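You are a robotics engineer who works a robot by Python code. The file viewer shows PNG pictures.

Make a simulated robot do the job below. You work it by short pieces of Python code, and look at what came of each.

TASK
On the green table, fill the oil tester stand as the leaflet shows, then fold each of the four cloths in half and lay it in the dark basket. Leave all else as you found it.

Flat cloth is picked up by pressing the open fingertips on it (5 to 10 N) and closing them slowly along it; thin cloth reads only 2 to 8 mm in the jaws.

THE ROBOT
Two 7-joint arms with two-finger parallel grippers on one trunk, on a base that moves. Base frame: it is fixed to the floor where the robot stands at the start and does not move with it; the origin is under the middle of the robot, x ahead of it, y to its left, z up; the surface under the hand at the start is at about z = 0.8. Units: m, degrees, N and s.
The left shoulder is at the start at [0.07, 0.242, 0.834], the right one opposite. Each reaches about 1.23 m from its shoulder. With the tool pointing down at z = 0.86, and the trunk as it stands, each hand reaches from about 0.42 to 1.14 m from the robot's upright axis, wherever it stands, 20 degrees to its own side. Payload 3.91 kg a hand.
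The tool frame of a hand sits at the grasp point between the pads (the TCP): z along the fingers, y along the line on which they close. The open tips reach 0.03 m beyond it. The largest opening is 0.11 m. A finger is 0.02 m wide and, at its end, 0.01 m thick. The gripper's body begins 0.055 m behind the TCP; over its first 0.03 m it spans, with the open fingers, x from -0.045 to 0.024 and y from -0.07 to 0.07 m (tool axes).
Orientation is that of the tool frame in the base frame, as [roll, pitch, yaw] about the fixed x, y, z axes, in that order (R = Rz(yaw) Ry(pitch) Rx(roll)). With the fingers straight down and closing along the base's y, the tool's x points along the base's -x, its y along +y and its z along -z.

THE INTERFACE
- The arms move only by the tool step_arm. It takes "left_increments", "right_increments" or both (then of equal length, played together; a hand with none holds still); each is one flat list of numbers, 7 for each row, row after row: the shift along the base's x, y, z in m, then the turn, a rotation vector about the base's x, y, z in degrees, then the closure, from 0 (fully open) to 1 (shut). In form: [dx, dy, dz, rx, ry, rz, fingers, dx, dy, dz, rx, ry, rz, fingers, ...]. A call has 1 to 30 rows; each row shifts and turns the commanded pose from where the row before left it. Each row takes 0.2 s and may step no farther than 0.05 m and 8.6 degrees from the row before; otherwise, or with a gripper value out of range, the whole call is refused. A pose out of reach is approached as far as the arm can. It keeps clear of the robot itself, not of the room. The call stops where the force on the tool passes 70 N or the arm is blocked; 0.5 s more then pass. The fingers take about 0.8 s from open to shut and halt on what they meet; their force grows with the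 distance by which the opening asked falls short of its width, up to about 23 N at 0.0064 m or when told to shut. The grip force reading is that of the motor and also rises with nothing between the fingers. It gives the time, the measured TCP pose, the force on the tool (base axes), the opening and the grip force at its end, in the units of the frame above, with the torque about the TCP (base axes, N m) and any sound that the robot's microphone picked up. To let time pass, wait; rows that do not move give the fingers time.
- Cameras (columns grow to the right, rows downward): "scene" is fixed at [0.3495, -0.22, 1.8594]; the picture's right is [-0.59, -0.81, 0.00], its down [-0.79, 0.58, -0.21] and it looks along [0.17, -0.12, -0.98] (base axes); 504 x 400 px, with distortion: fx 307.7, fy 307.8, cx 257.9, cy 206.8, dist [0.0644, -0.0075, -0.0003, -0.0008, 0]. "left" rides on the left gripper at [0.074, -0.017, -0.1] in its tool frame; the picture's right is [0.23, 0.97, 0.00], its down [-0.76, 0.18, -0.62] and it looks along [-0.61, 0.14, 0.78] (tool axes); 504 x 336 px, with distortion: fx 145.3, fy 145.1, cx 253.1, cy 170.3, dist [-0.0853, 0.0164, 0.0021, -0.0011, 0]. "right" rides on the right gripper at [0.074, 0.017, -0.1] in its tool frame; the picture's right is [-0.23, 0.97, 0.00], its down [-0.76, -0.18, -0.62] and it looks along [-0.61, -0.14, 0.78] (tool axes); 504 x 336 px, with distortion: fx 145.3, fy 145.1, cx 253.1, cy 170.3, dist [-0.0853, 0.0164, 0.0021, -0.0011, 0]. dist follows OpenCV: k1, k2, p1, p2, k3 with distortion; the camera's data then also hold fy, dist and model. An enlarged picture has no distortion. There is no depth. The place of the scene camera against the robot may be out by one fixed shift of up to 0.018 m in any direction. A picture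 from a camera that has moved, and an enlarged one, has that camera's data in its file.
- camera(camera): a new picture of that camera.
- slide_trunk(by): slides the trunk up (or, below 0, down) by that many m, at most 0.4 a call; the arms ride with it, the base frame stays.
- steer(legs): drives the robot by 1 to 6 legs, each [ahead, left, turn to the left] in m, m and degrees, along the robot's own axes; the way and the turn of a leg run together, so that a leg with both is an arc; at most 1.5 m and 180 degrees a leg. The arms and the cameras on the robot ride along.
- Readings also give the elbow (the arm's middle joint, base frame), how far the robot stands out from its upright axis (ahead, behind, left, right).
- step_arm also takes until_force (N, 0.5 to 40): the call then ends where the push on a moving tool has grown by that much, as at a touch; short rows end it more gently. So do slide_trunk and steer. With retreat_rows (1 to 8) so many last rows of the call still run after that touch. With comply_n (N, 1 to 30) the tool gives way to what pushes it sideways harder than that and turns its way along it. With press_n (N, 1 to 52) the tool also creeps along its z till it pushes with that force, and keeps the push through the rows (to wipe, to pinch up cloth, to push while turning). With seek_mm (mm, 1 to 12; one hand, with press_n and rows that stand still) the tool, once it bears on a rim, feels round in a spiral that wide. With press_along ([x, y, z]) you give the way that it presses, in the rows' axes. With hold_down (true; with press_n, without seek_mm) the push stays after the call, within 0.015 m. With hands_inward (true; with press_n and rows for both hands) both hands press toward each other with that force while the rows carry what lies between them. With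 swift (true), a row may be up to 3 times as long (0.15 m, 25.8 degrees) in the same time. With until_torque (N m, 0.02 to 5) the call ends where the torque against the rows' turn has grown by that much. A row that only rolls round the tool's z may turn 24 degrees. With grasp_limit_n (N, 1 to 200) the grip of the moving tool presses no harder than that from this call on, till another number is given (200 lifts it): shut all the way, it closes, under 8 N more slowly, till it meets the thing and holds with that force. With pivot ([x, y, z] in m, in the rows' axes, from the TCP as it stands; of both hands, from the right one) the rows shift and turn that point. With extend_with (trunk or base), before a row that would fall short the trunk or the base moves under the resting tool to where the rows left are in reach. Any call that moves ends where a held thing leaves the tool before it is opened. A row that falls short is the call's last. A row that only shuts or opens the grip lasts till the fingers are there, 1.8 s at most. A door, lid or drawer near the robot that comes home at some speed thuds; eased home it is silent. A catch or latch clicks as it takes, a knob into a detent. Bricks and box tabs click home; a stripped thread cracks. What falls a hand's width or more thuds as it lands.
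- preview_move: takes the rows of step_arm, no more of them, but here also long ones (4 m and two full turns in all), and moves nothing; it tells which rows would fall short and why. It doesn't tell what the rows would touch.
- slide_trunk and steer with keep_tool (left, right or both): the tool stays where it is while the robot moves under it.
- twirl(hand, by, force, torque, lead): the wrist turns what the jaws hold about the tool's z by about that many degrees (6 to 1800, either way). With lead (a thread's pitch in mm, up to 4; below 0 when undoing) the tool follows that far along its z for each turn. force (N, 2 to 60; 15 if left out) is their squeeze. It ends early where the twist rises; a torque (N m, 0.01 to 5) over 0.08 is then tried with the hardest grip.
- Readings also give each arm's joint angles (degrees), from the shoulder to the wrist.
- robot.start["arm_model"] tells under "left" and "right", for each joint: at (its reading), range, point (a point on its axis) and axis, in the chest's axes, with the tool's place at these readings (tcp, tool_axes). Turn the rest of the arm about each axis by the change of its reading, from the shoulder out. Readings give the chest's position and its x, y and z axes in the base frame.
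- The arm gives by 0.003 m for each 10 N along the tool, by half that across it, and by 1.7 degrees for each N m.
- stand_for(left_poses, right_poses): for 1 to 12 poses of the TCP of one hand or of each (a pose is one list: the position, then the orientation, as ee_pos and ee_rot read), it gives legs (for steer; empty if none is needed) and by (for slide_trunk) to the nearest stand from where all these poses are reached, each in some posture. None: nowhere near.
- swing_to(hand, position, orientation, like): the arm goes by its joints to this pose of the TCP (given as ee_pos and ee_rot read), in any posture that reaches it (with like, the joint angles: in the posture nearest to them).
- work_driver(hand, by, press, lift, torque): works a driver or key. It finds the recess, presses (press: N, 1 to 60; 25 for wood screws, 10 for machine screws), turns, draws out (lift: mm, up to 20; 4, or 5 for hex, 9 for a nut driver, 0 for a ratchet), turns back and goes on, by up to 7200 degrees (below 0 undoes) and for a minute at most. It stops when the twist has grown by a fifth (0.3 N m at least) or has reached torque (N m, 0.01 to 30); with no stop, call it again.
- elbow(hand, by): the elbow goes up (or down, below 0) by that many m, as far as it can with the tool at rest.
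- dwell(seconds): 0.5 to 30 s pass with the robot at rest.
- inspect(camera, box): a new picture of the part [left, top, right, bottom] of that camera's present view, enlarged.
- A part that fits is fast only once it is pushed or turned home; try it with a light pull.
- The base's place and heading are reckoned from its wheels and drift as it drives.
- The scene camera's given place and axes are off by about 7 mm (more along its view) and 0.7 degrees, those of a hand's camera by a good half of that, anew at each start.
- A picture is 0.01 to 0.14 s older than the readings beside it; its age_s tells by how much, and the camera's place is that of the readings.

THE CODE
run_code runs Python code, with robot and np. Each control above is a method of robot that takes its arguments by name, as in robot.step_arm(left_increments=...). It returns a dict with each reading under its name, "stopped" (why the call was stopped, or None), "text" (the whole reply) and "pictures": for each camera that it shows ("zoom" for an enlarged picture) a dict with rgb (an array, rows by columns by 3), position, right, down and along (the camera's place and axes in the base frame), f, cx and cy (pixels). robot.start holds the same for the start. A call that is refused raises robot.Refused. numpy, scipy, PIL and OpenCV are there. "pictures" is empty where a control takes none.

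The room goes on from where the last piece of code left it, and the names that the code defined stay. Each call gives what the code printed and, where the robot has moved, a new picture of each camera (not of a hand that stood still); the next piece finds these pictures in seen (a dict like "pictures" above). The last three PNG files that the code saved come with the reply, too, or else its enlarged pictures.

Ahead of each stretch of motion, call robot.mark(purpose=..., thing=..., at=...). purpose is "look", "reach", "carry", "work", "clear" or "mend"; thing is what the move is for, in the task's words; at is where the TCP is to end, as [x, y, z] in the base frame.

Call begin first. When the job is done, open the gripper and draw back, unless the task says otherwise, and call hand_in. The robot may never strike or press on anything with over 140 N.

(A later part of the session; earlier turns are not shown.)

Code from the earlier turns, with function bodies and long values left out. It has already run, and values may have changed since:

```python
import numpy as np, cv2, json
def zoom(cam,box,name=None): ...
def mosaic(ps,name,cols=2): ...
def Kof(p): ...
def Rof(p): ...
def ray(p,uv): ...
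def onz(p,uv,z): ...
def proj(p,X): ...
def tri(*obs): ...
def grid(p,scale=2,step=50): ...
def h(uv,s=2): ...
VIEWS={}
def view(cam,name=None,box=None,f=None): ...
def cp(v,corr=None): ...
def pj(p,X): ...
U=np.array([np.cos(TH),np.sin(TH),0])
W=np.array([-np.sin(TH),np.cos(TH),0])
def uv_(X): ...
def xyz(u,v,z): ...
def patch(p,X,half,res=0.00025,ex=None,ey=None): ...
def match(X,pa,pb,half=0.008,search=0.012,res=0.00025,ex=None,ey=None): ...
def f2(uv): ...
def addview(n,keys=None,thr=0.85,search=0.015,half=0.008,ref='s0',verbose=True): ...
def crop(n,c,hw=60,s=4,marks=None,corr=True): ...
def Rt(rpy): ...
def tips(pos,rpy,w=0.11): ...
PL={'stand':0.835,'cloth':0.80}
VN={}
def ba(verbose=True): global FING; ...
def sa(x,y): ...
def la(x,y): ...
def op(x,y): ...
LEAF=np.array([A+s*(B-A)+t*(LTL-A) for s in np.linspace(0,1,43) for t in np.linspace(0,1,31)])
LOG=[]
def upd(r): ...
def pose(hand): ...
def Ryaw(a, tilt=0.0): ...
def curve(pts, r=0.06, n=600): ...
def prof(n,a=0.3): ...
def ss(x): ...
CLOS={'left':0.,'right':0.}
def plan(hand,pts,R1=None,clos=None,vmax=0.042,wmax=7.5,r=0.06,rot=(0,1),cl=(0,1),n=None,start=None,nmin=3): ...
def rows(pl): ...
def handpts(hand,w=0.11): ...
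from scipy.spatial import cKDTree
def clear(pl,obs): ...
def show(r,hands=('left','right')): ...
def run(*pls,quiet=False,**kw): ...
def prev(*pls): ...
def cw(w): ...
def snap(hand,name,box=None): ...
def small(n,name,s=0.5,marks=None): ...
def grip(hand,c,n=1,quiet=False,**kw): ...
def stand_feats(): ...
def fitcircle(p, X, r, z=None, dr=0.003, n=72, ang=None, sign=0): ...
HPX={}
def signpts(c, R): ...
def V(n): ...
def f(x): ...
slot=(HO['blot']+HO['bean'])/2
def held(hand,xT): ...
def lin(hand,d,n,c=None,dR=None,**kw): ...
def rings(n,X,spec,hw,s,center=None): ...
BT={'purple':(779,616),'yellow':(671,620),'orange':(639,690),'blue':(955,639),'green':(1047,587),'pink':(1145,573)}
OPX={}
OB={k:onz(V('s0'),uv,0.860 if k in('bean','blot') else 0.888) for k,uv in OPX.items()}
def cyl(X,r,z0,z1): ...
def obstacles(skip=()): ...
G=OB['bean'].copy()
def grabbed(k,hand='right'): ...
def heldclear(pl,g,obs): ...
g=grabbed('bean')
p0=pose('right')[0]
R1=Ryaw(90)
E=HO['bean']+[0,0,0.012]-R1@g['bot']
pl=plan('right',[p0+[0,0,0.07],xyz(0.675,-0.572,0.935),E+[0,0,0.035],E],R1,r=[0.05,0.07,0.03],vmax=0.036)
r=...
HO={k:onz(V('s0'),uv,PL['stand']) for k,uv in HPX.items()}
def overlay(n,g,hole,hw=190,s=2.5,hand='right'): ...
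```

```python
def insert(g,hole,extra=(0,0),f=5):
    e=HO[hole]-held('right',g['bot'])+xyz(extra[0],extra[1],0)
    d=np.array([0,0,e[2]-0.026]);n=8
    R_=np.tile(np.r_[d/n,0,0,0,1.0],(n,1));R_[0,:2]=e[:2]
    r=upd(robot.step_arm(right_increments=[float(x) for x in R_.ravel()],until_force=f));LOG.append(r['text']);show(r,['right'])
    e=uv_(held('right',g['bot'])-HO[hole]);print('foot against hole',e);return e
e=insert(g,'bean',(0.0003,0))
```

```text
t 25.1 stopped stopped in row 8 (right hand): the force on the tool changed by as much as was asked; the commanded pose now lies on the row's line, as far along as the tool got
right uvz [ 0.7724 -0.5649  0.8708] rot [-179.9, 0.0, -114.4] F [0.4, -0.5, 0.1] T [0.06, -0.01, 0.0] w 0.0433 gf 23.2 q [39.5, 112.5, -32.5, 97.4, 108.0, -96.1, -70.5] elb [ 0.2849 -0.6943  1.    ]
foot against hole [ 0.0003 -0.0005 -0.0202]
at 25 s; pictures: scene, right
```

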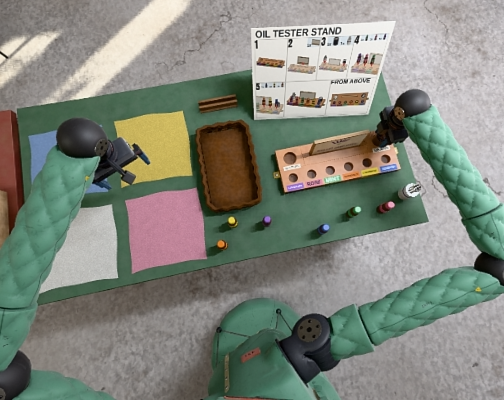

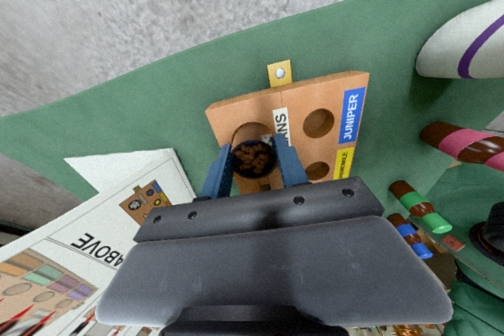

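```python
def placed(g,hole):
    OB[g['k']]=HO[hole]+[0,0,g['h']-0.020]
def release_and_reach(g,hole,nxt,a,thing_done,thing_next,wopen,wnext,up,zg,over):
    placed(g,hole);p0=pose('right')[0]
    G=OB[nxt].copy();G[2]=zg
    c_old=CLOS['right'];CLOS['right']=cw(wopen)
    top=p0.copy();top[2]=up;O=G.copy();O[2]=over
    pl=plan('right',[top,O,G],Ryaw(a),cw(wnext),r=[0.035,0.05],cl=(0.3,0.7),rot=(0.15,0.85),vmax=0.042)
    CLOS['right']=c_old
    c=clear(pl,obstacles([nxt,g['k']]));c2=clear(pl,obstacles());print(len(pl['pos']),c.round(3),c2.round(3))
    rp=prev(pl)
    if c.min()<0.008 or c2.min()<0.003 or 'every row is in reach' not in rp['text']: print('NOT RUN');return None
    robot.mark(purpose='clear',thing=thing_done,at=top.tolist())
    grip('right',cw(wopen),quiet=True)
    robot.mark(purpose='reach',thing=thing_next,at=G.tolist())
    r=run(pl);print('err',uv_(pose('right')[0]-G));return r
r=release_and_reach(g,'bean','blot',45,'bean cup in the stand','blotter cup',0.062,0.068,0.945,0.862,0.965)
```

```text
13 [0.026 0.026 0.034 0.06  0.073 0.091 0.102 0.079 0.063 0.048 0.041 0.037 0.032] [0.011 0.011 0.011 0.032 0.05  0.055 0.054 0.038 0.032 0.024 0.014 0.013 0.014]
every row is in reach
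t 28.6 stopped None
right uvz [ 0.5704 -0.6091  0.8624] rot [-179.9, -0.1, -159.2] F [0.1, -0.6, -0.1] T [0.08, 0.01, 0.0] w 0.0662 gf 0.1 q [56.3, 134.8, -54.4, 115.6, 114.7, -88.6, -32.8] elb [ 0.0689 -0.6799  1.052 ]
err [-0.0001  0.001   0.0004]
at 29 s; pictures: scene, right
```

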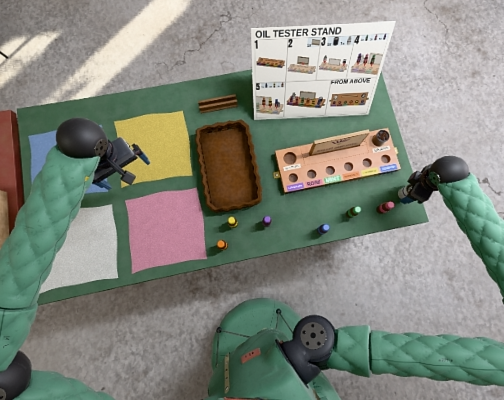

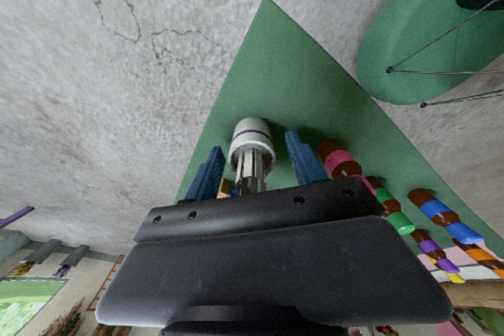

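```python
def grip_and_carry(k,hole,a,thing,via,lift,rr,wr,name):
    r=grip('right',1.0)
    g=grabbed(k);print(g)
    p0=pose('right')[0];R1=Ryaw(a);E=HO[hole]+[0,0,0.011]-R1@g['bot']
    top=p0.copy();top[2]=lift;O=E.copy();O[2]=max(E[2]+0.03,lift-0.02)
    pl=plan('right',[top]+via+[O,E],R1,r=rr,vmax=0.038,rot=(0.15,0.85))
    c=clear(pl,obstacles([k]));c2=heldclear(pl,g,obstacles([k]));print(len(pl['pos']),c.round(3),c2.round(3))
    rp=prev(pl)
    if not(wr[0]<r['right_grip_width']<wr[1]) or c.min()<0.008 or c2.min()<0.012 or 'every row is in reach' not in rp['text']: print('NOT RUN');return g,None
    robot.mark(purpose='carry',thing=thing,at=(E-[0,0,0.031]).tolist())
    r=run(pl);print('err',uv_(held('right',g['bot'])-HO[hole]))
    snap('right',name,box=[170,30,340,200])
    mosaic([overlay(name,g,hole,230,2)],'a.png',1)
    return g,r
g,r=grip_and_carry('blot','blot',45,'blotter cup into the BLOTTERS hole',[xyz(0.675,-0.27,0.955)],0.96,[0.05,0.1,0.03],(0.04,0.046),'r6')
```

```text
t 29.6 stopped None
right uvz [ 0.5706 -0.6098  0.8625] rot [179.8, -0.1, -159.2] F [0.4, 0.4, 2.3] T [0.12, 0.04, 0.0] w 0.0433 gf 22.9 q [56.3, 134.7, -54.4, 115.4, 115.0, -88.7, -33.0] elb [ 0.0689 -0.6799  1.052 ]
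{'k': 'blot', 'top': array([0.0003, 0.    , 0.0025]), 'bot': array([0.0003, 0.    , 0.0605]), 'h': 0.058, 'r': 0.022}
21 [0.032 0.035 0.045 0.064 0.077 0.074 0.064 0.057 0.067 0.08  0.077 0.088 0.088 0.082 0.07  0.062 0.048 0.049 0.048 0.039 0.037] [0.065 0.065 0.065 0.065 0.064 0.057 0.039 0.033 0.046 0.061 0.059 0.07  0.094 0.08  0.066 0.054 0.045 0.047 0.048 0.048 0.048]
every row is in reach
t 34.1 stopped None
right uvz [ 0.7718 -0.2441  0.9012] rot [-179.7, -0.2, -159.3] F [0.0, 0.0, -1.1] T [0.0, 0.0, 0.01] w 0.0433 gf 22.6 q [-1.8, 127.5, 4.9, 110.3, 125.8, -79.7, -1.4] elb [ 0.3819 -0.5616  1.165 ]
err [0.0004 0.0003 0.0104]
at 34 s; pictures: scene, right, a.png
```

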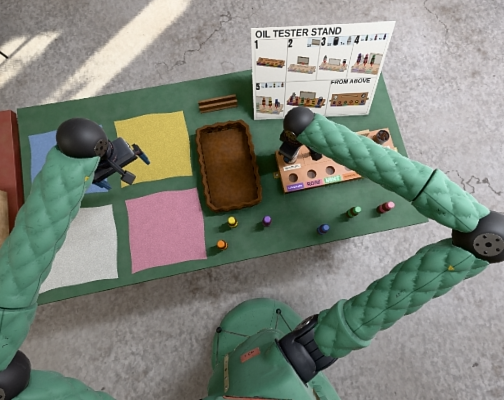

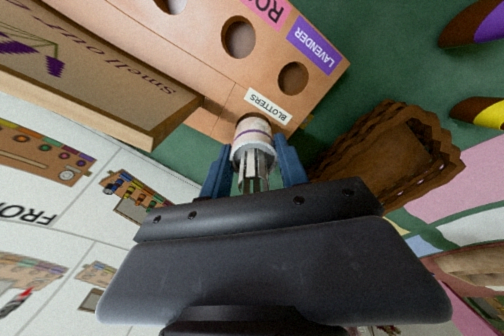

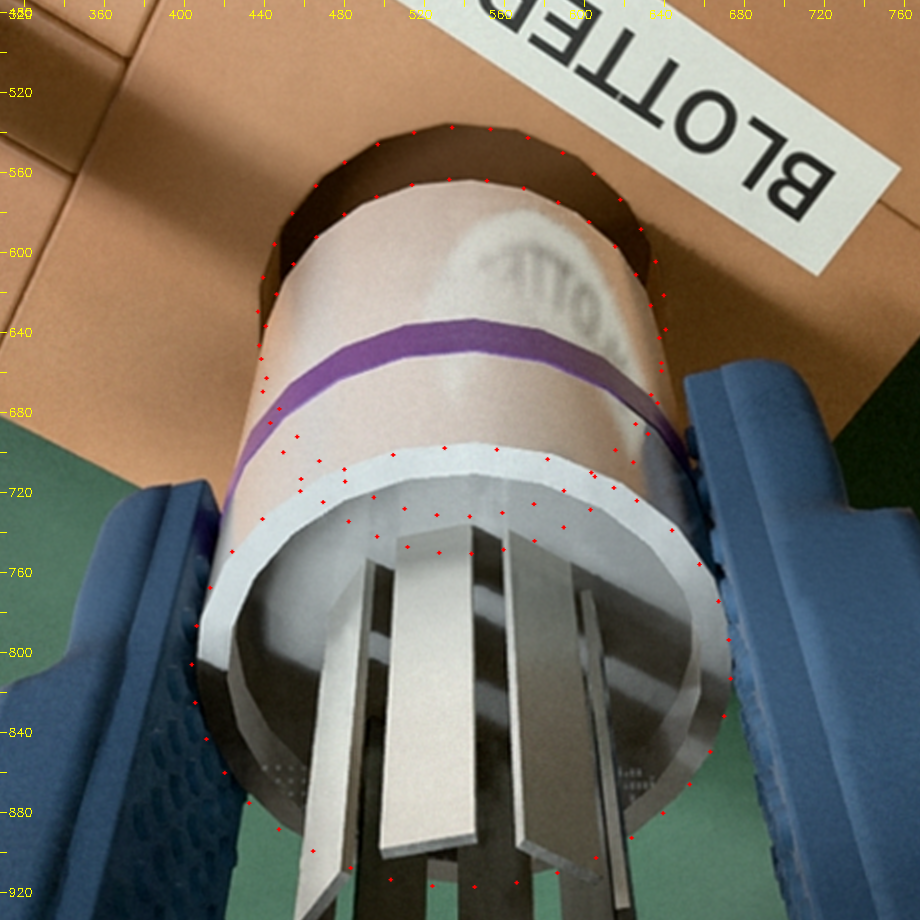

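```python
e=insert(g,'blot')
ims=[]
for k in BT:
    X0=onz(V('s0'),f2(BT[k]),0.888)
    if k not in('blue','green'):
        X,r_,e_=fitcircle(V('s0'),OB[k],0.0084,dr=0.0011,sign=-1)
        # fixed radius fit of the flat top's edge
        best=None;a=np.linspace(0,2*np.pi,72,endpoint=False);D=np.cos(a)[:,None]*U+np.sin(a)[:,None]*W
        gim=cv2.GaussianBlur(VIEWS['s0']['rgb'].astype(np.float32).sum(2),(0,0),0.6);p=V('s0')
        def samp(P): m=pj(p,P).astype(np.float32)[None];return cv2.remap(gim,m[...,0],m[...,1],cv2.INTER_LINEAR)[0]
        for du in np.arange(-.002,.0021,.0001):
            for dv in np.arange(-.002,.0021,.0001):
                C=X0+du*U+dv*W;sc=np.sqrt(np.clip(samp(C+D*0.0079)-samp(C+D*0.0089),0,None)).sum()
                if best is None or sc>best[0]: best=(sc,C)
        OPX[k]=pj(p,best[1])
    OB[k]=onz(V('s0'),OPX[k],0.888);print(k,uv_(OB[k]))
    ims.append(rings('s0',OB[k],[(0.0084,0.888),(0.015,0.847)],50,4))
mosaic(ims,'a.png',3)
```

```text
t 36.3 stopped stopped in row 8 (right hand): the force on the tool changed by as much as was asked; the commanded pose now lies on the row's line, as far along as the tool got
right uvz [ 0.7714 -0.2449  0.8707] rot [-179.8, -0.3, -159.3] F [0.4, -0.5, -0.6] T [0.06, 0.03, -0.01] w 0.0433 gf 22.9 q [-2.7, 126.2, 3.9, 111.9, 123.7, -77.7, -0.3] elb [ 0.3898 -0.5668  1.154 ]
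foot against hole [-0.0001 -0.0005 -0.0201]
purple [ 0.5667 -0.118   0.888 ]
yellow [ 0.5866 -0.0077  0.888 ]
orange [0.5206 0.0397 0.888 ]
blue [ 0.5034 -0.2956  0.888 ]
green [ 0.5394 -0.4082  0.888 ]
pink [ 0.5333 -0.5154  0.888 ]
at 36 s; pictures: scene, right, a.png
```

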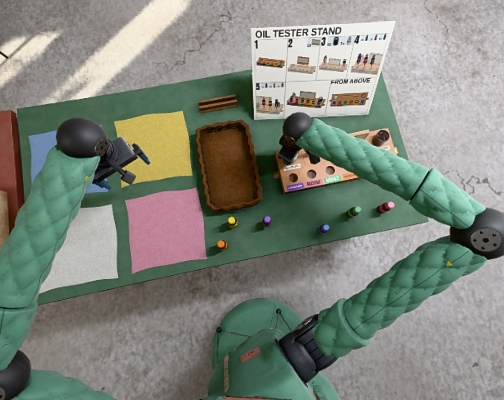

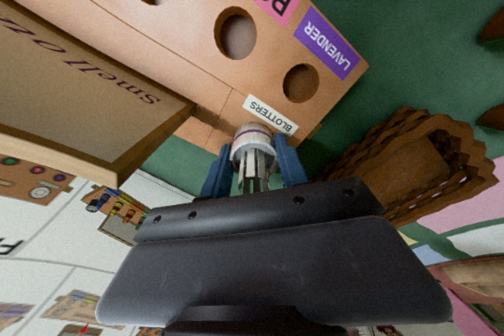

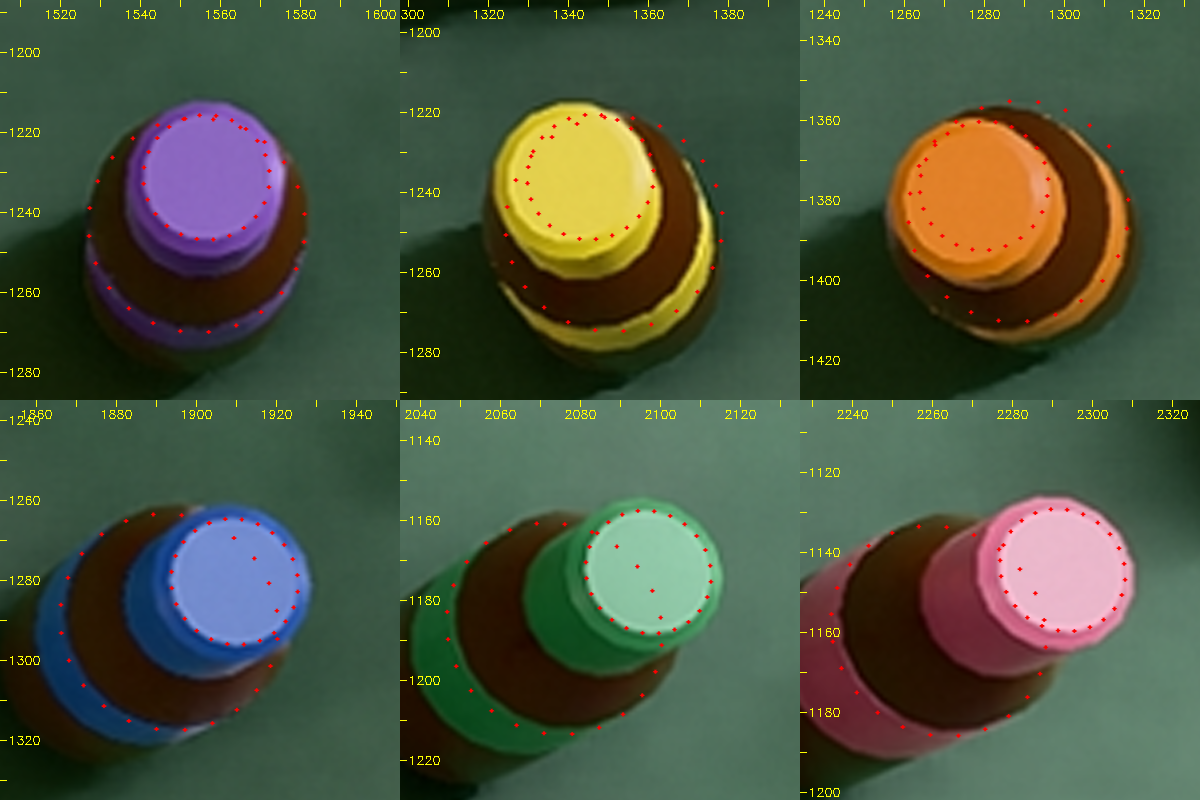

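```python
OPX['yellow']=np.array([1342.5,1236.3]);OPX['orange']=np.array([1277.,1378.5])
for k in('yellow','orange'): OB[k]=onz(V('s0'),OPX[k],0.888);print(k,uv_(OB[k]))
r=release_and_reach(g,'blot','green',0,'blotter cup in the stand','green (mint) bottle',0.062,0.052,0.975,0.864,0.965)
```

```text
yellow [ 0.5868 -0.0061  0.888 ]
orange [0.5198 0.0413 0.888 ]
16 [0.027 0.026 0.031 0.035 0.032 0.019 0.032 0.066 0.102 0.095 0.083 0.073 0.058 0.053 0.047 0.044] [0.011 0.011 0.01  0.021 0.032 0.019 0.032 0.066 0.102 0.077 0.052 0.033 0.017 0.013 0.013 0.013]
every row is in reach
t 40.4 stopped None
right uvz [ 0.5386 -0.4084  0.8641] rot [-179.9, 0.2, 155.6] F [-0.2, -0.1, -0.2] T [0.02, -0.03, 0.02] w 0.0532 gf 0.1 q [48.7, 133.7, -38.8, 133.4, 121.7, -83.6, 35.0] elb [ 0.1039 -0.6652  1.092 ]
err [-0.0008 -0.0002  0.0001]
at 40 s; pictures: scene, right
```

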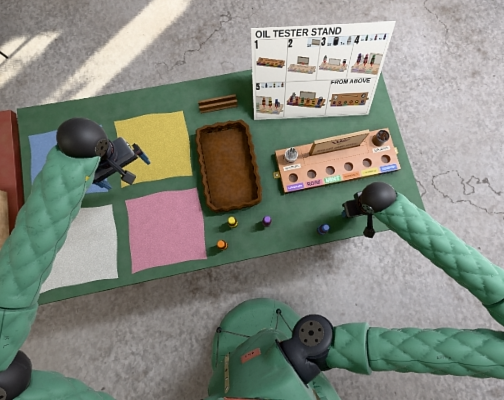

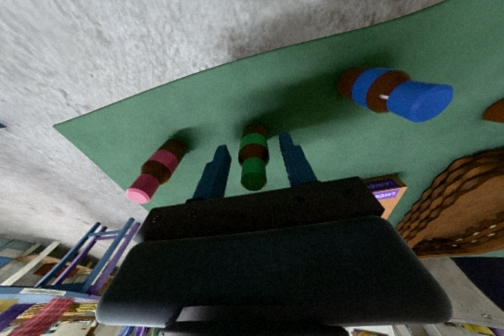

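```python
g,r=grip_and_carry('green','mint',0,'green bottle into the MINT hole',[],0.935,[0.04,0.03],(0.026,0.032),'r7')
```

```text
t 41.5 stopped None
right uvz [ 0.5385 -0.4078  0.8645] rot [-179.9, -0.1, 155.6] F [-0.2, -0.3, -0.1] T [0.04, -0.02, 0.01] w 0.0288 gf 22.5 q [48.6, 133.7, -38.7, 133.4, 121.8, -83.8, 35.0] elb [ 0.1053 -0.6657  1.092 ]
{'k': 'green', 'top': array([-0.0008,  0.    , -0.0235]), 'bot': array([-0.0008,  0.    ,  0.0625]), 'h': 0.086, 'r': 0.015}
10 [0.045 0.05  0.071 0.091 0.106 0.118 0.09  0.066 0.042 0.036] [0.078 0.078 0.078 0.083 0.099 0.12  0.098 0.065 0.052 0.052]
every row is in reach
t 43.8 stopped None
right uvz [ 0.699  -0.372   0.9032] rot [-179.9, 0.2, 155.6] F [-0.1, -0.5, -0.6] T [0.06, 0.0, -0.01] w 0.0288 gf 22.6 q [24.9, 122.9, -17.1, 115.9, 120.9, -86.5, 37.3] elb [ 0.2725 -0.6472  1.107 ]
err [ 0.0003 -0.0002  0.0104]
at 44 s; pictures: scene, right, a.png
```

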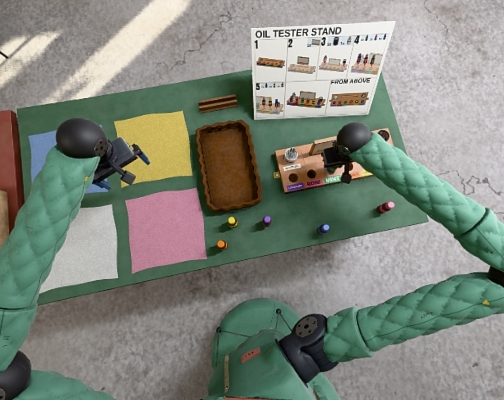

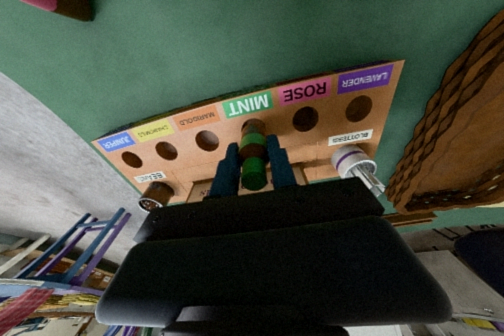

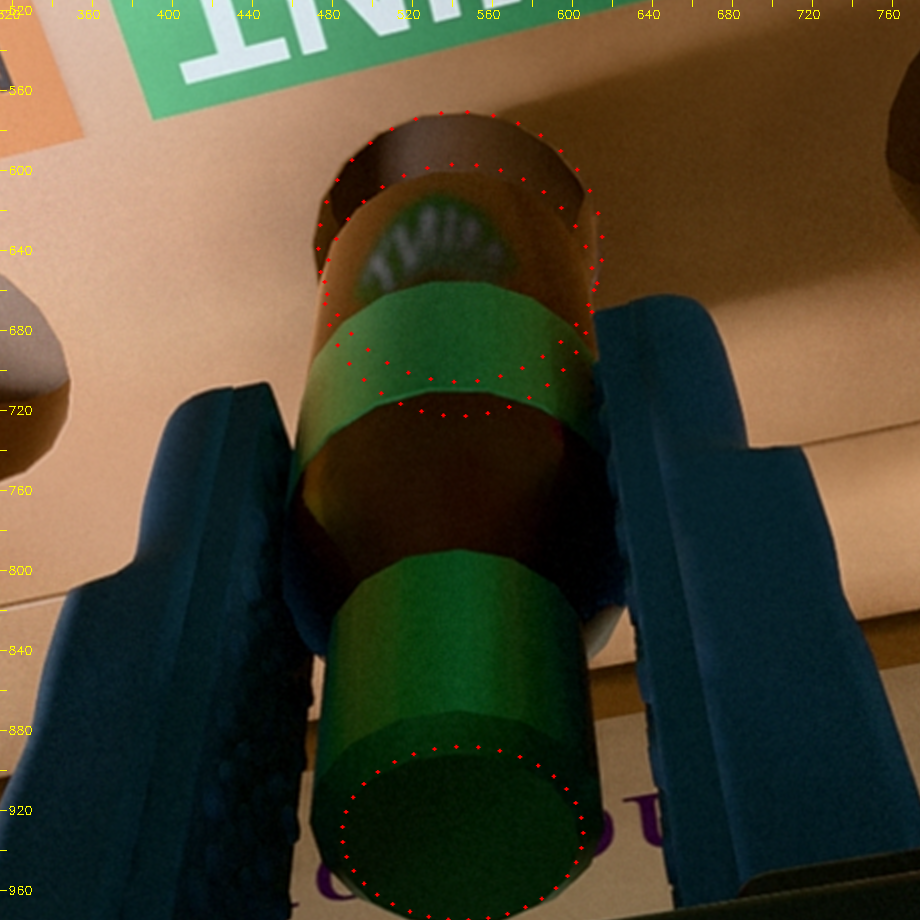

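```python
e=insert(g,'mint',(-0.0005,0))
if e[2]<-0.017:
    r=release_and_reach(g,'mint','pink',0,'green bottle in the stand','pink (rose) bottle',0.046,0.052,0.96,0.864,0.96)
```

```text
t 46.1 stopped stopped in row 8 (right hand): the force on the tool changed by as much as was asked; the commanded pose now lies on the row's line, as far along as the tool got
right uvz [ 0.6986 -0.3712  0.8719] rot [-179.9, 0.2, 155.6] F [0.3, -0.3, -0.5] T [0.04, 0.04, 0.01] w 0.0288 gf 23.1 q [25.3, 121.8, -19.6, 117.7, 118.9, -84.2, 38.3] elb [ 0.2772 -0.6528  1.097 ]
foot against hole [-0.0001  0.0006 -0.0209]
13 [0.023 0.023 0.033 0.058 0.079 0.11  0.136 0.153 0.165 0.167 0.151 0.144 0.143] [0.01  0.01  0.01  0.016 0.034 0.048 0.081 0.052 0.038 0.018 0.013 0.013 0.013]
every row is in reach
t 49.5 stopped None
right uvz [ 0.5326 -0.5164  0.8634] rot [179.7, 0.3, 155.6] F [0.2, -0.1, 0.0] T [0.02, 0.02, 0.01] w 0.0519 gf 0.1 q [57.2, 136.6, -50.1, 126.7, 117.8, -87.5, 22.2] elb [ 0.0495 -0.6733  1.057 ]
err [-0.0007 -0.001  -0.0006]
at 50 s; pictures: scene, right
```

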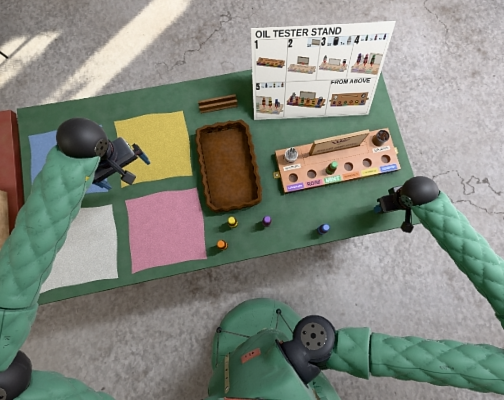

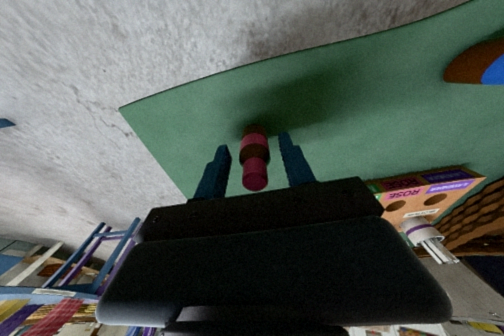

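```python
g,r=grip_and_carry('pink','rose',0,'pink bottle into the ROSE hole',[xyz(0.615,-0.315,0.94)],0.935,[0.04,0.08,0.03],(0.026,0.032),'r8')
```

```text
t 50.5 stopped None
right uvz [ 0.5328 -0.5155  0.8641] rot [179.7, 0.1, 156.0] F [-0.3, -0.1, -0.1] T [0.02, -0.04, 0.0] w 0.0282 gf 23.2 q [57.2, 136.6, -50.0, 126.7, 117.9, -87.7, 21.9] elb [ 0.0508 -0.6738  1.057 ]
{'k': 'pink', 'top': array([-0.0006,  0.    , -0.0239]), 'bot': array([-0.0006,  0.    ,  0.0621]), 'h': 0.086, 'r': 0.015}
14 [0.134 0.135 0.14  0.15  0.143 0.128 0.111 0.092 0.075 0.062 0.048 0.045 0.04  0.036] [0.19  0.19  0.19  0.186 0.161 0.13  0.103 0.082 0.067 0.056 0.042 0.036 0.036 0.036]
every row is in reach
t 53.7 stopped None
right uvz [ 0.6992 -0.3062  0.9031] rot [-179.8, 0.1, 155.5] F [-0.3, -0.1, -0.9] T [0.02, -0.04, 0.01] w 0.0282 gf 22.8 q [16.7, 122.8, -7.3, 118.0, 122.4, -84.9, 44.2] elb [ 0.309  -0.6285  1.121 ]
err [ 0.0003 -0.0005  0.0107]
at 54 s; pictures: scene, right, a.png
```

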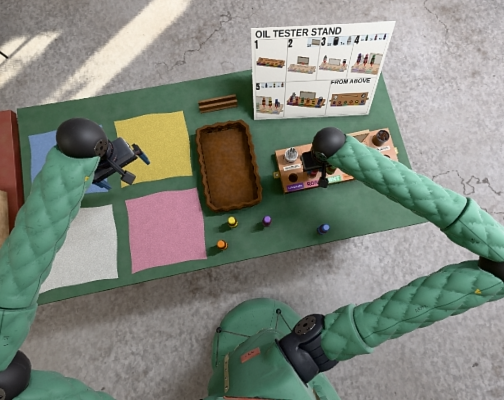

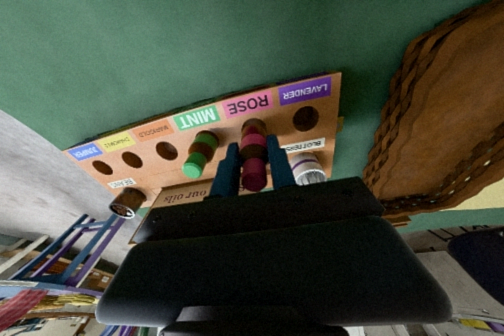

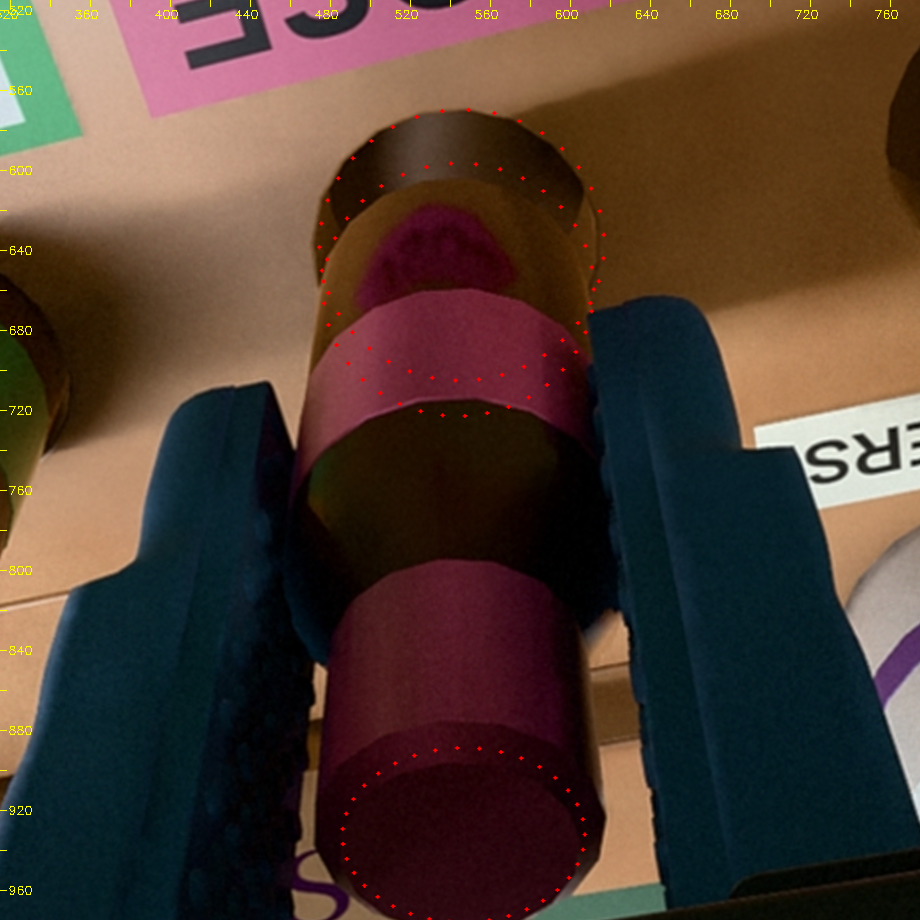

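```python
g['bot']=g['bot']+[-0.0013,0,0]
e=insert(g,'rose')
if e[2]<-0.017:
    r=release_and_reach(g,'rose','purple',0,'pink bottle in the stand','purple (lavender) bottle',0.046,0.052,0.965,0.864,0.96)
```

```text
t 56.0 stopped stopped in row 8 (right hand): the force on the tool changed by as much as was asked; the commanded pose now lies on the row's line, as far along as the tool got
right uvz [ 0.6974 -0.3053  0.872 ] rot [-179.8, 0.1, 155.4] F [0.3, -0.6, 0.0] T [0.06, 0.0, 0.01] w 0.0282 gf 22.5 q [16.5, 121.9, -9.6, 120.0, 120.5, -82.4, 45.2] elb [ 0.3129 -0.6323  1.114 ]
foot against hole [-0.0001  0.0004 -0.0204]
14 [0.013 0.016 0.016 0.024 0.049 0.08  0.111 0.123 0.12  0.087 0.066 0.058 0.053 0.049] [0.009 0.009 0.009 0.013 0.034 0.041 0.064 0.068 0.045 0.034 0.017 0.013 0.013 0.013]
every row is in reach
t 59.7 stopped None
right uvz [ 0.5663 -0.1184  0.8636] rot [179.9, -0.2, 156.0] F [0.1, -0.1, -0.1] T [0.02, 0.02, 0.01] w 0.0521 gf 0.1 q [2.2, 129.8, 14.0, 136.0, 129.3, -72.0, 68.0] elb [ 0.3522 -0.5564  1.189 ]
err [-0.0003 -0.0004 -0.0004]
at 60 s; pictures: scene, right
```

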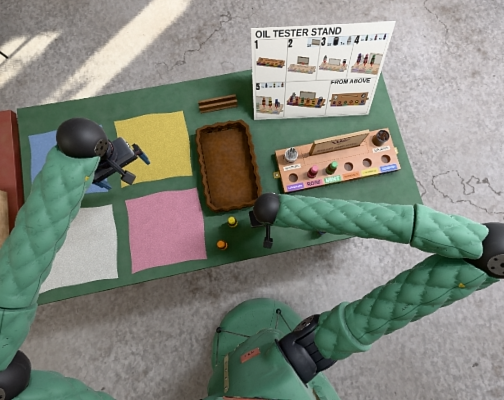

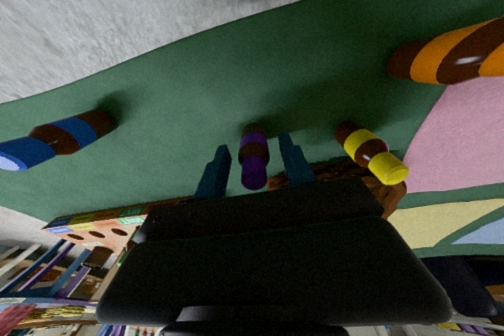

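```python
BK=[onz(V('s0'),f2(uv),0.85) for uv in [(560,345),(722,315),(770,568),(600,603)]];print([uv_(b) for b in BK])
BASK=np.array([BK[i]+t*(BK[(i+1)%4]-BK[i])-[0,0,dz] for i in range(4) for t in np.linspace(0,1,40) for dz in(0,0.02,0.04)])
_obs=obstacles
def obstacles(skip=()): return np.concatenate([_obs(skip),BASK])
g,r=grip_and_carry('purple','lav',0,'purple bottle into the LAVENDER hole',[],0.95,[0.04,0.03],(0.026,0.032),'r9')
```

```text
[array([0.9382, 0.0635, 0.85  ]), array([ 0.9376, -0.1303,  0.85  ]), array([ 0.6266, -0.1229,  0.85  ]), array([0.6257, 0.0697, 0.85  ])]
t 60.7 stopped None
right uvz [ 0.5667 -0.1187  0.8643] rot [179.9, 0.1, 156.0] F [-0.4, -0.1, 2.2] T [0.08, 0.05, 0.01] w 0.0288 gf 23.2 q [2.3, 129.9, 13.9, 136.0, 129.1, -71.9, 68.0] elb [ 0.3522 -0.5564  1.189 ]
{'k': 'purple', 'top': array([-0.    ,  0.    , -0.0237]), 'bot': array([-0.    ,  0.    ,  0.0623]), 'h': 0.086, 'r': 0.015}
11 [0.05  0.051 0.052 0.067 0.072 0.071 0.081 0.078 0.053 0.041 0.036] [0.046 0.045 0.045 0.046 0.043 0.042 0.057 0.071 0.043 0.036 0.036]
every row is in reach
t 63.1 stopped None
right uvz [ 0.6998 -0.2398  0.9027] rot [180.0, -0.3, 155.5] F [0.0, -0.2, -0.8] T [0.03, 0.01, 0.01] w 0.0288 gf 22.6 q [6.7, 121.3, 5.1, 119.0, 122.9, -85.2, 51.7] elb [ 0.3567 -0.6103  1.12  ]
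err [0.0001 0.0003 0.0101]
at 63 s; pictures: scene, right, a.png
```

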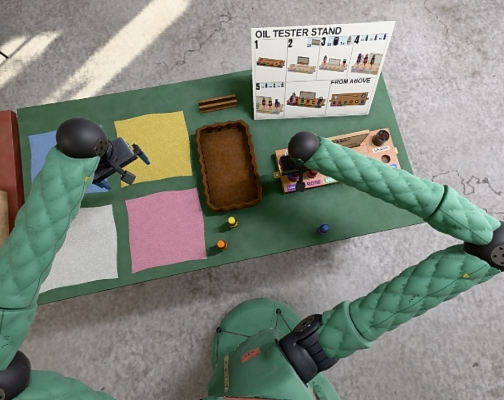

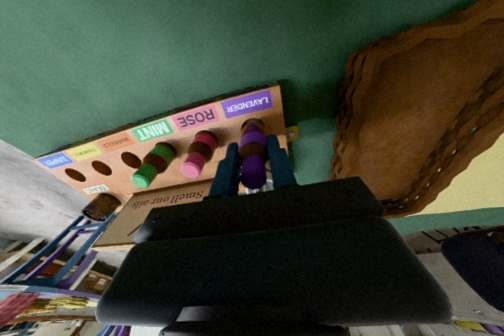

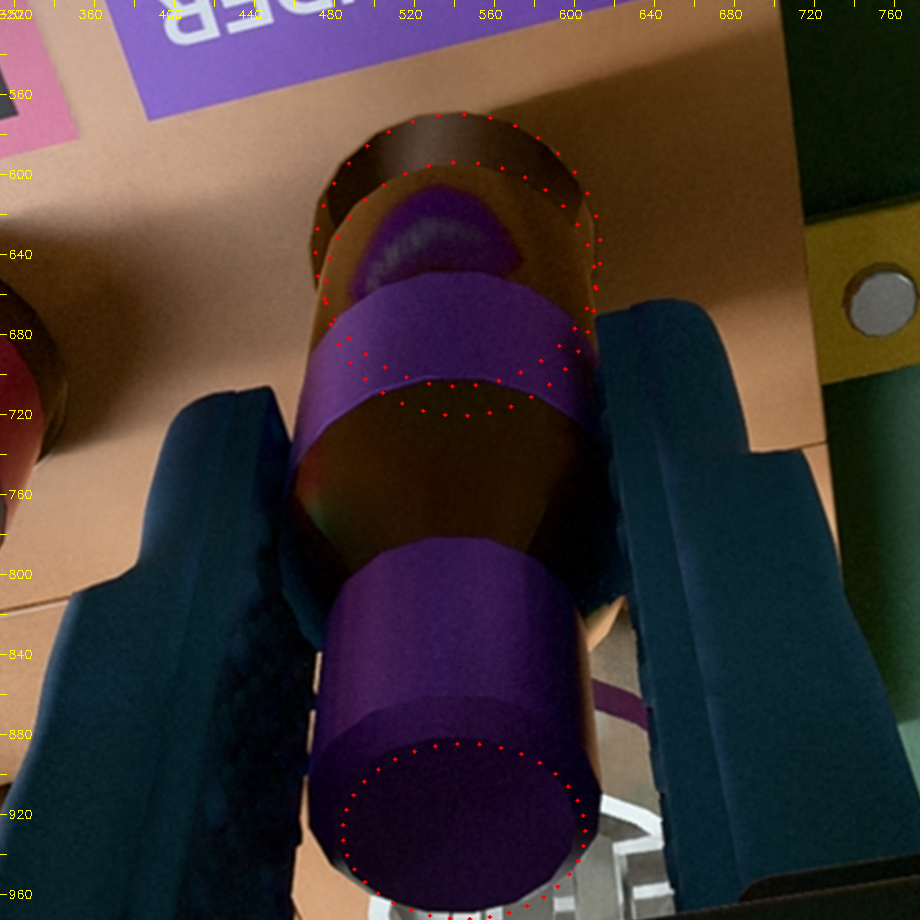

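```python
e=insert(g,'lav')
if e[2]<-0.017:
    r=release_and_reach(g,'lav','blue',0,'purple bottle in the stand','blue (juniper) bottle',0.046,0.052,0.96,0.864,0.96)
```

```text
t 65.4 stopped stopped in row 8 (right hand): the force on the tool changed by as much as was asked; the commanded pose now lies on the row's line, as far along as the tool got
right uvz [ 0.6997 -0.2403  0.8722] rot [180.0, -0.3, 155.5] F [0.0, -0.2, -0.4] T [0.03, -0.01, 0.0] w 0.0288 gf 23.1 q [6.2, 119.9, 3.5, 120.8, 120.6, -83.2, 52.8] elb [ 0.3633 -0.615   1.108 ]
foot against hole [-0.     -0.0002 -0.0204]
13 [0.013 0.016 0.016 0.024 0.038 0.055 0.086 0.122 0.157 0.162 0.149 0.144 0.143] [0.011 0.01  0.01  0.015 0.034 0.053 0.086 0.057 0.039 0.018 0.013 0.013 0.013]
every row is in reach
t 68.9 stopped None
right uvz [ 0.502  -0.2954  0.864 ] rot [-180.0, 0.1, 156.0] F [-0.2, -0.2, -0.1] T [0.04, -0.03, 0.01] w 0.0517 gf 0.1 q [48.2, 121.7, -24.9, 141.8, 123.7, -89.5, 56.1] elb [ 0.1923 -0.6933  1.04  ]
err [-0.0013  0.0002  0.    ]
at 69 s; pictures: scene, right
```

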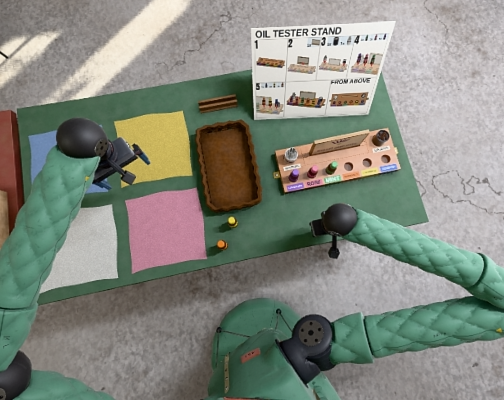

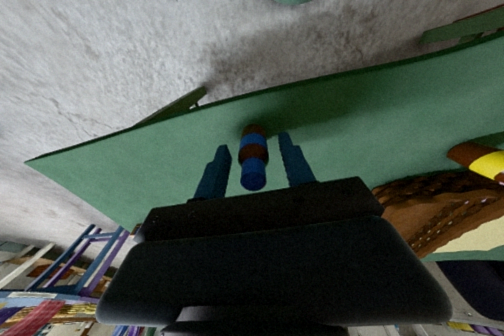

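```python
g,r=grip_and_carry('blue','juni',0,'blue bottle into the JUNIPER hole',[],0.94,[0.04,0.03],(0.026,0.032),'r10')
```

```text
t 70.0 stopped None
right uvz [ 0.5031 -0.2952  0.8641] rot [-180.0, 0.3, 156.0] F [0.1, -0.4, 0.1] T [0.05, 0.02, 0.01] w 0.0284 gf 22.4 q [48.2, 121.7, -24.9, 141.8, 123.5, -89.4, 56.1] elb [ 0.1932 -0.6929  1.04  ]
{'k': 'blue', 'top': array([-0.0004,  0.    , -0.0239]), 'bot': array([-0.0004,  0.    ,  0.0621]), 'h': 0.086, 'r': 0.015}
16 [0.143 0.144 0.148 0.157 0.161 0.146 0.123 0.103 0.092 0.094 0.098 0.082 0.066 0.049 0.039 0.036] [0.167 0.167 0.167 0.166 0.156 0.137 0.113 0.094 0.086 0.089 0.102 0.079 0.052 0.039 0.036 0.036]
every row is in reach
t 73.3 stopped None
right uvz [ 0.6993 -0.5695  0.9034] rot [-179.9, 0.0, 155.6] F [-0.3, -0.3, -0.9] T [0.05, -0.04, 0.01] w 0.0282 gf 22.7 q [46.2, 120.3, -38.0, 104.0, 112.6, -96.0, 19.0] elb [ 0.2119 -0.6954  1.031 ]
err [-0.0005  0.      0.011 ]
at 73 s; pictures: scene, right, a.png
```

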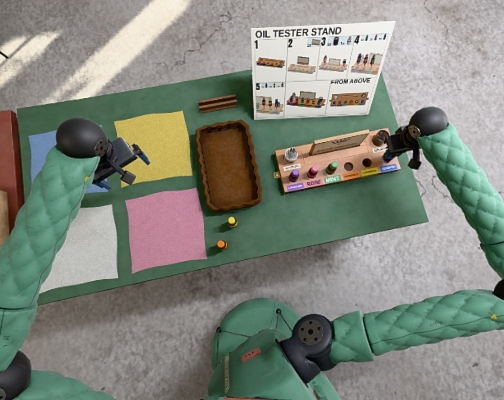

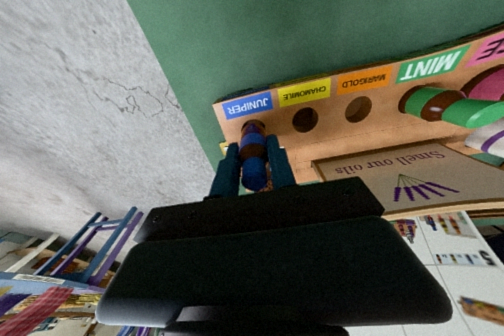

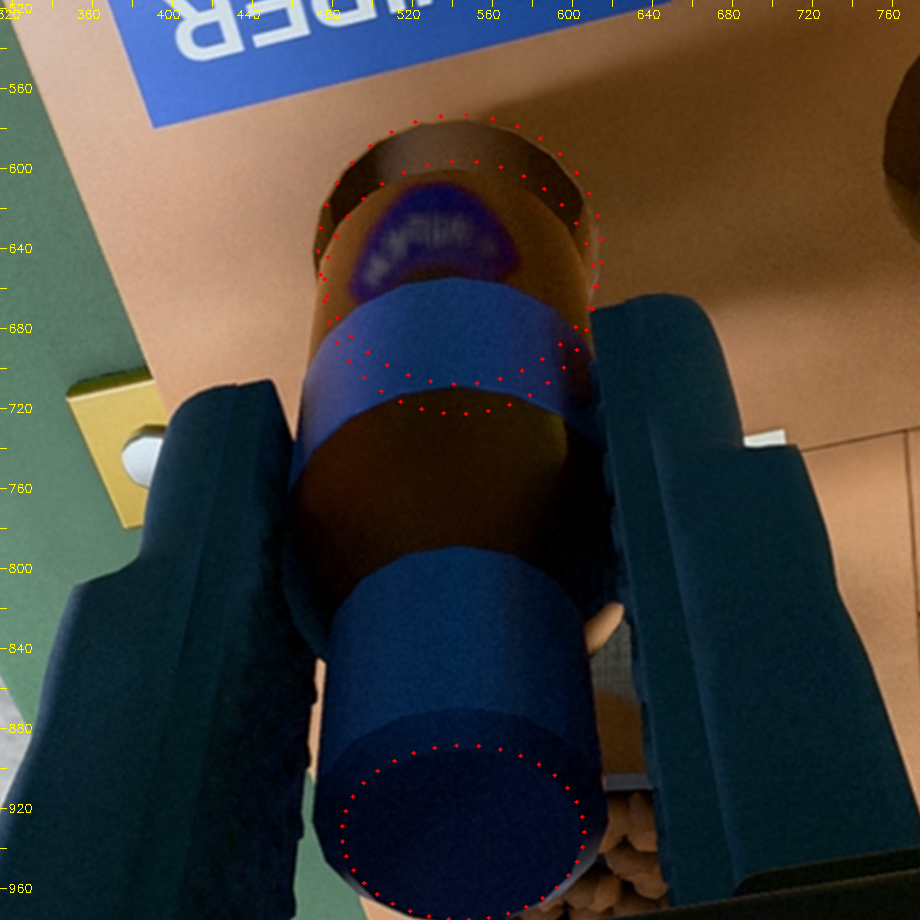

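```python
g['bot']=g['bot']+[-0.0004,0,0]
e=insert(g,'juni')
if e[2]<-0.017:
    r=release_and_reach(g,'juni','yellow',0,'blue bottle in the stand','yellow (chamomile) bottle',0.046,0.052,0.97,0.864,0.97)
```

```text
t 75.6 stopped stopped in row 8 (right hand): the force on the tool changed by as much as was asked; the commanded pose now lies on the row's line, as far along as the tool got
right uvz [ 0.6997 -0.5697  0.8717] rot [-179.9, 0.0, 155.6] F [0.0, -0.5, 0.1] T [0.04, -0.04, 0.01] w 0.0282 gf 22.5 q [47.2, 120.3, -41.7, 105.6, 111.6, -93.0, 19.2] elb [ 0.2096 -0.6975  1.026 ]
foot against hole [ 0.0003 -0.0002 -0.0207]
25 [0.022 0.022 0.023 0.034 0.052 0.068 0.065 0.073 0.057 0.045 0.051 0.052 0.057 0.064 0.068 0.083 0.09  0.091 0.087 0.06  0.048 0.032 0.029 0.03  0.029] [0.01  0.01  0.01  0.011 0.014 0.033 0.044 0.057 0.057 0.045 0.051 0.052 0.057 0.064 0.068 0.083 0.09  0.061 0.051 0.034 0.017 0.014 0.013 0.013 0.013]
every row is in reach
t 81.5 stopped None
right uvz [ 0.587  -0.0058  0.8641] rot [-180.0, 0.1, 155.5] F [-0.2, 0.1, -0.2] T [-0.01, -0.01, 0.01] w 0.0521 gf 0.1 q [-18.6, 133.4, 35.9, 130.2, 127.9, -71.8, 79.5] elb [ 0.4579 -0.4746  1.192 ]
err [0.0001 0.0003 0.0001]
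at 82 s; pictures: scene, right
```

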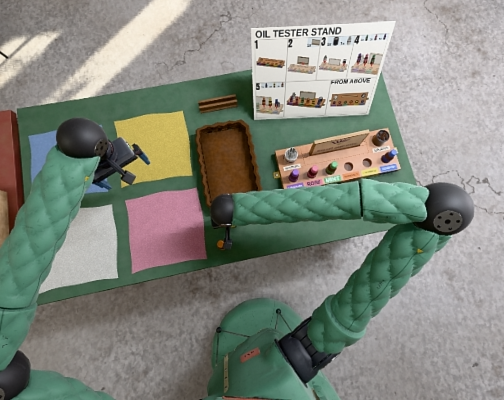

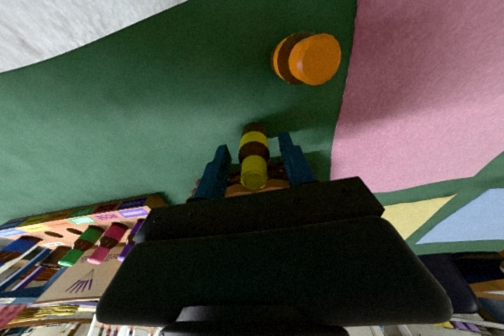

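```python
g,r=grip_and_carry('yellow','cham',0,'yellow bottle into the CHAMOMILE hole',[xyz(0.61,-0.50,0.94)],0.94,[0.04,0.09,0.03],(0.026,0.032),'r11')
```

```text
t 82.5 stopped None
right uvz [ 0.5866 -0.0058  0.8641] rot [-180.0, 0.0, 155.5] F [0.7, -0.3, 1.3] T [-0.01, -0.02, 0.01] w 0.0286 gf 22.9 q [-18.5, 133.4, 35.8, 130.3, 127.9, -71.8, 79.4] elb [ 0.4579 -0.4746  1.192 ]
{'k': 'yellow', 'top': array([-0.0003,  0.    , -0.0239]), 'bot': array([-0.0003,  0.    ,  0.0621]), 'h': 0.086, 'r': 0.015}
24 [0.03  0.03  0.03  0.032 0.047 0.064 0.066 0.065 0.065 0.076 0.086 0.082 0.081 0.079 0.077 0.077 0.088 0.105 0.072 0.052 0.046 0.042 0.037 0.035] [0.026 0.025 0.025 0.025 0.025 0.035 0.036 0.035 0.035 0.053 0.078 0.073 0.072 0.07  0.068 0.069 0.083 0.1   0.066 0.046 0.037 0.036 0.036 0.036]
every row is in reach
t 88.7 stopped None
right uvz [ 0.7005 -0.5032  0.9029] rot [-180.0, -0.2, 155.6] F [0.0, -0.4, -0.6] T [0.05, 0.01, 0.01] w 0.0286 gf 22.4 q [45.6, 116.6, -33.0, 108.7, 112.3, -98.2, 27.6] elb [ 0.2405 -0.6979  1.013 ]
err [0.0006 0.0006 0.0105]
at 89 s; pictures: scene, right, a.png
```

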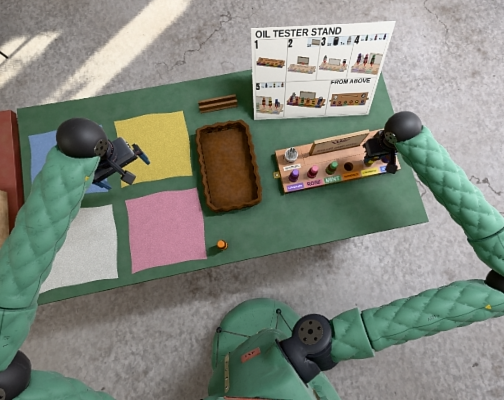

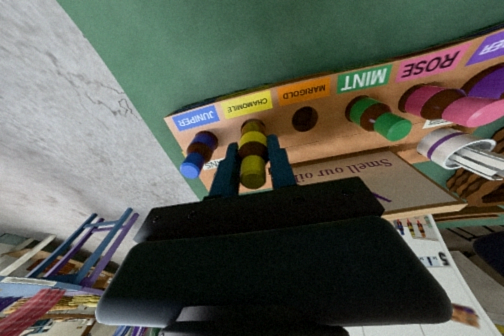

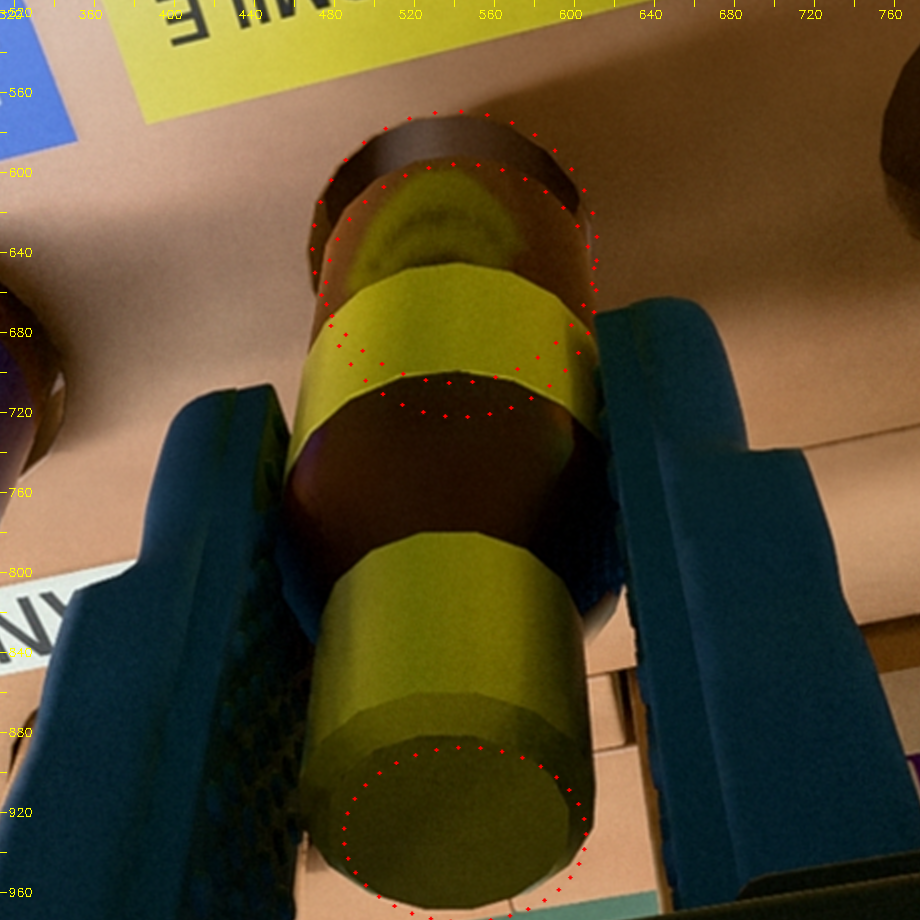

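```python
g['bot']=g['bot']+[0.0008,0,0]
e=insert(g,'cham')
if e[2]<-0.017:
    r=release_and_reach(g,'cham','orange',0,'yellow bottle in the stand','orange (marigold) bottle',0.046,0.052,0.97,0.864,0.965)
```

```text
t 90.9 stopped stopped in row 8 (right hand): the force on the tool changed by as much as was asked; the commanded pose now lies on the row's line, as far along as the tool got
right uvz [ 0.7009 -0.5047  0.872 ] rot [-180.0, -0.1, 156.0] F [-0.1, 0.1, 0.1] T [-0.04, -0.12, 0.02] w 0.0286 gf 22.9 q [46.6, 116.8, -37.0, 110.2, 111.2, -95.0, 27.0] elb [ 0.2368 -0.6995  1.01  ]
foot against hole [ 0.0002 -0.0009 -0.0204]
25 [0.012 0.014 0.015 0.016 0.023 0.043 0.067 0.046 0.046 0.052 0.062 0.069 0.081 0.092 0.093 0.097 0.104 0.111 0.119 0.116 0.103 0.097 0.096 0.094 0.092] [0.01  0.009 0.009 0.011 0.014 0.033 0.044 0.046 0.046 0.052 0.062 0.069 0.081 0.092 0.093 0.097 0.09  0.059 0.047 0.032 0.017 0.014 0.013 0.013 0.013]
every row is in reach
t 96.6 stopped None
right uvz [0.5191 0.0417 0.8639] rot [179.9, 0.0, 155.4] F [0.0, -0.2, -0.2] T [0.01, 0.0, 0.01] w 0.0517 gf 0.1 q [-23.9, 135.8, 47.2, 134.3, 129.1, -71.1, 90.4] elb [ 0.4821 -0.4407  1.197 ]
err [-0.0006  0.0004 -0.0001]
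at 97 s; pictures: scene, right
```

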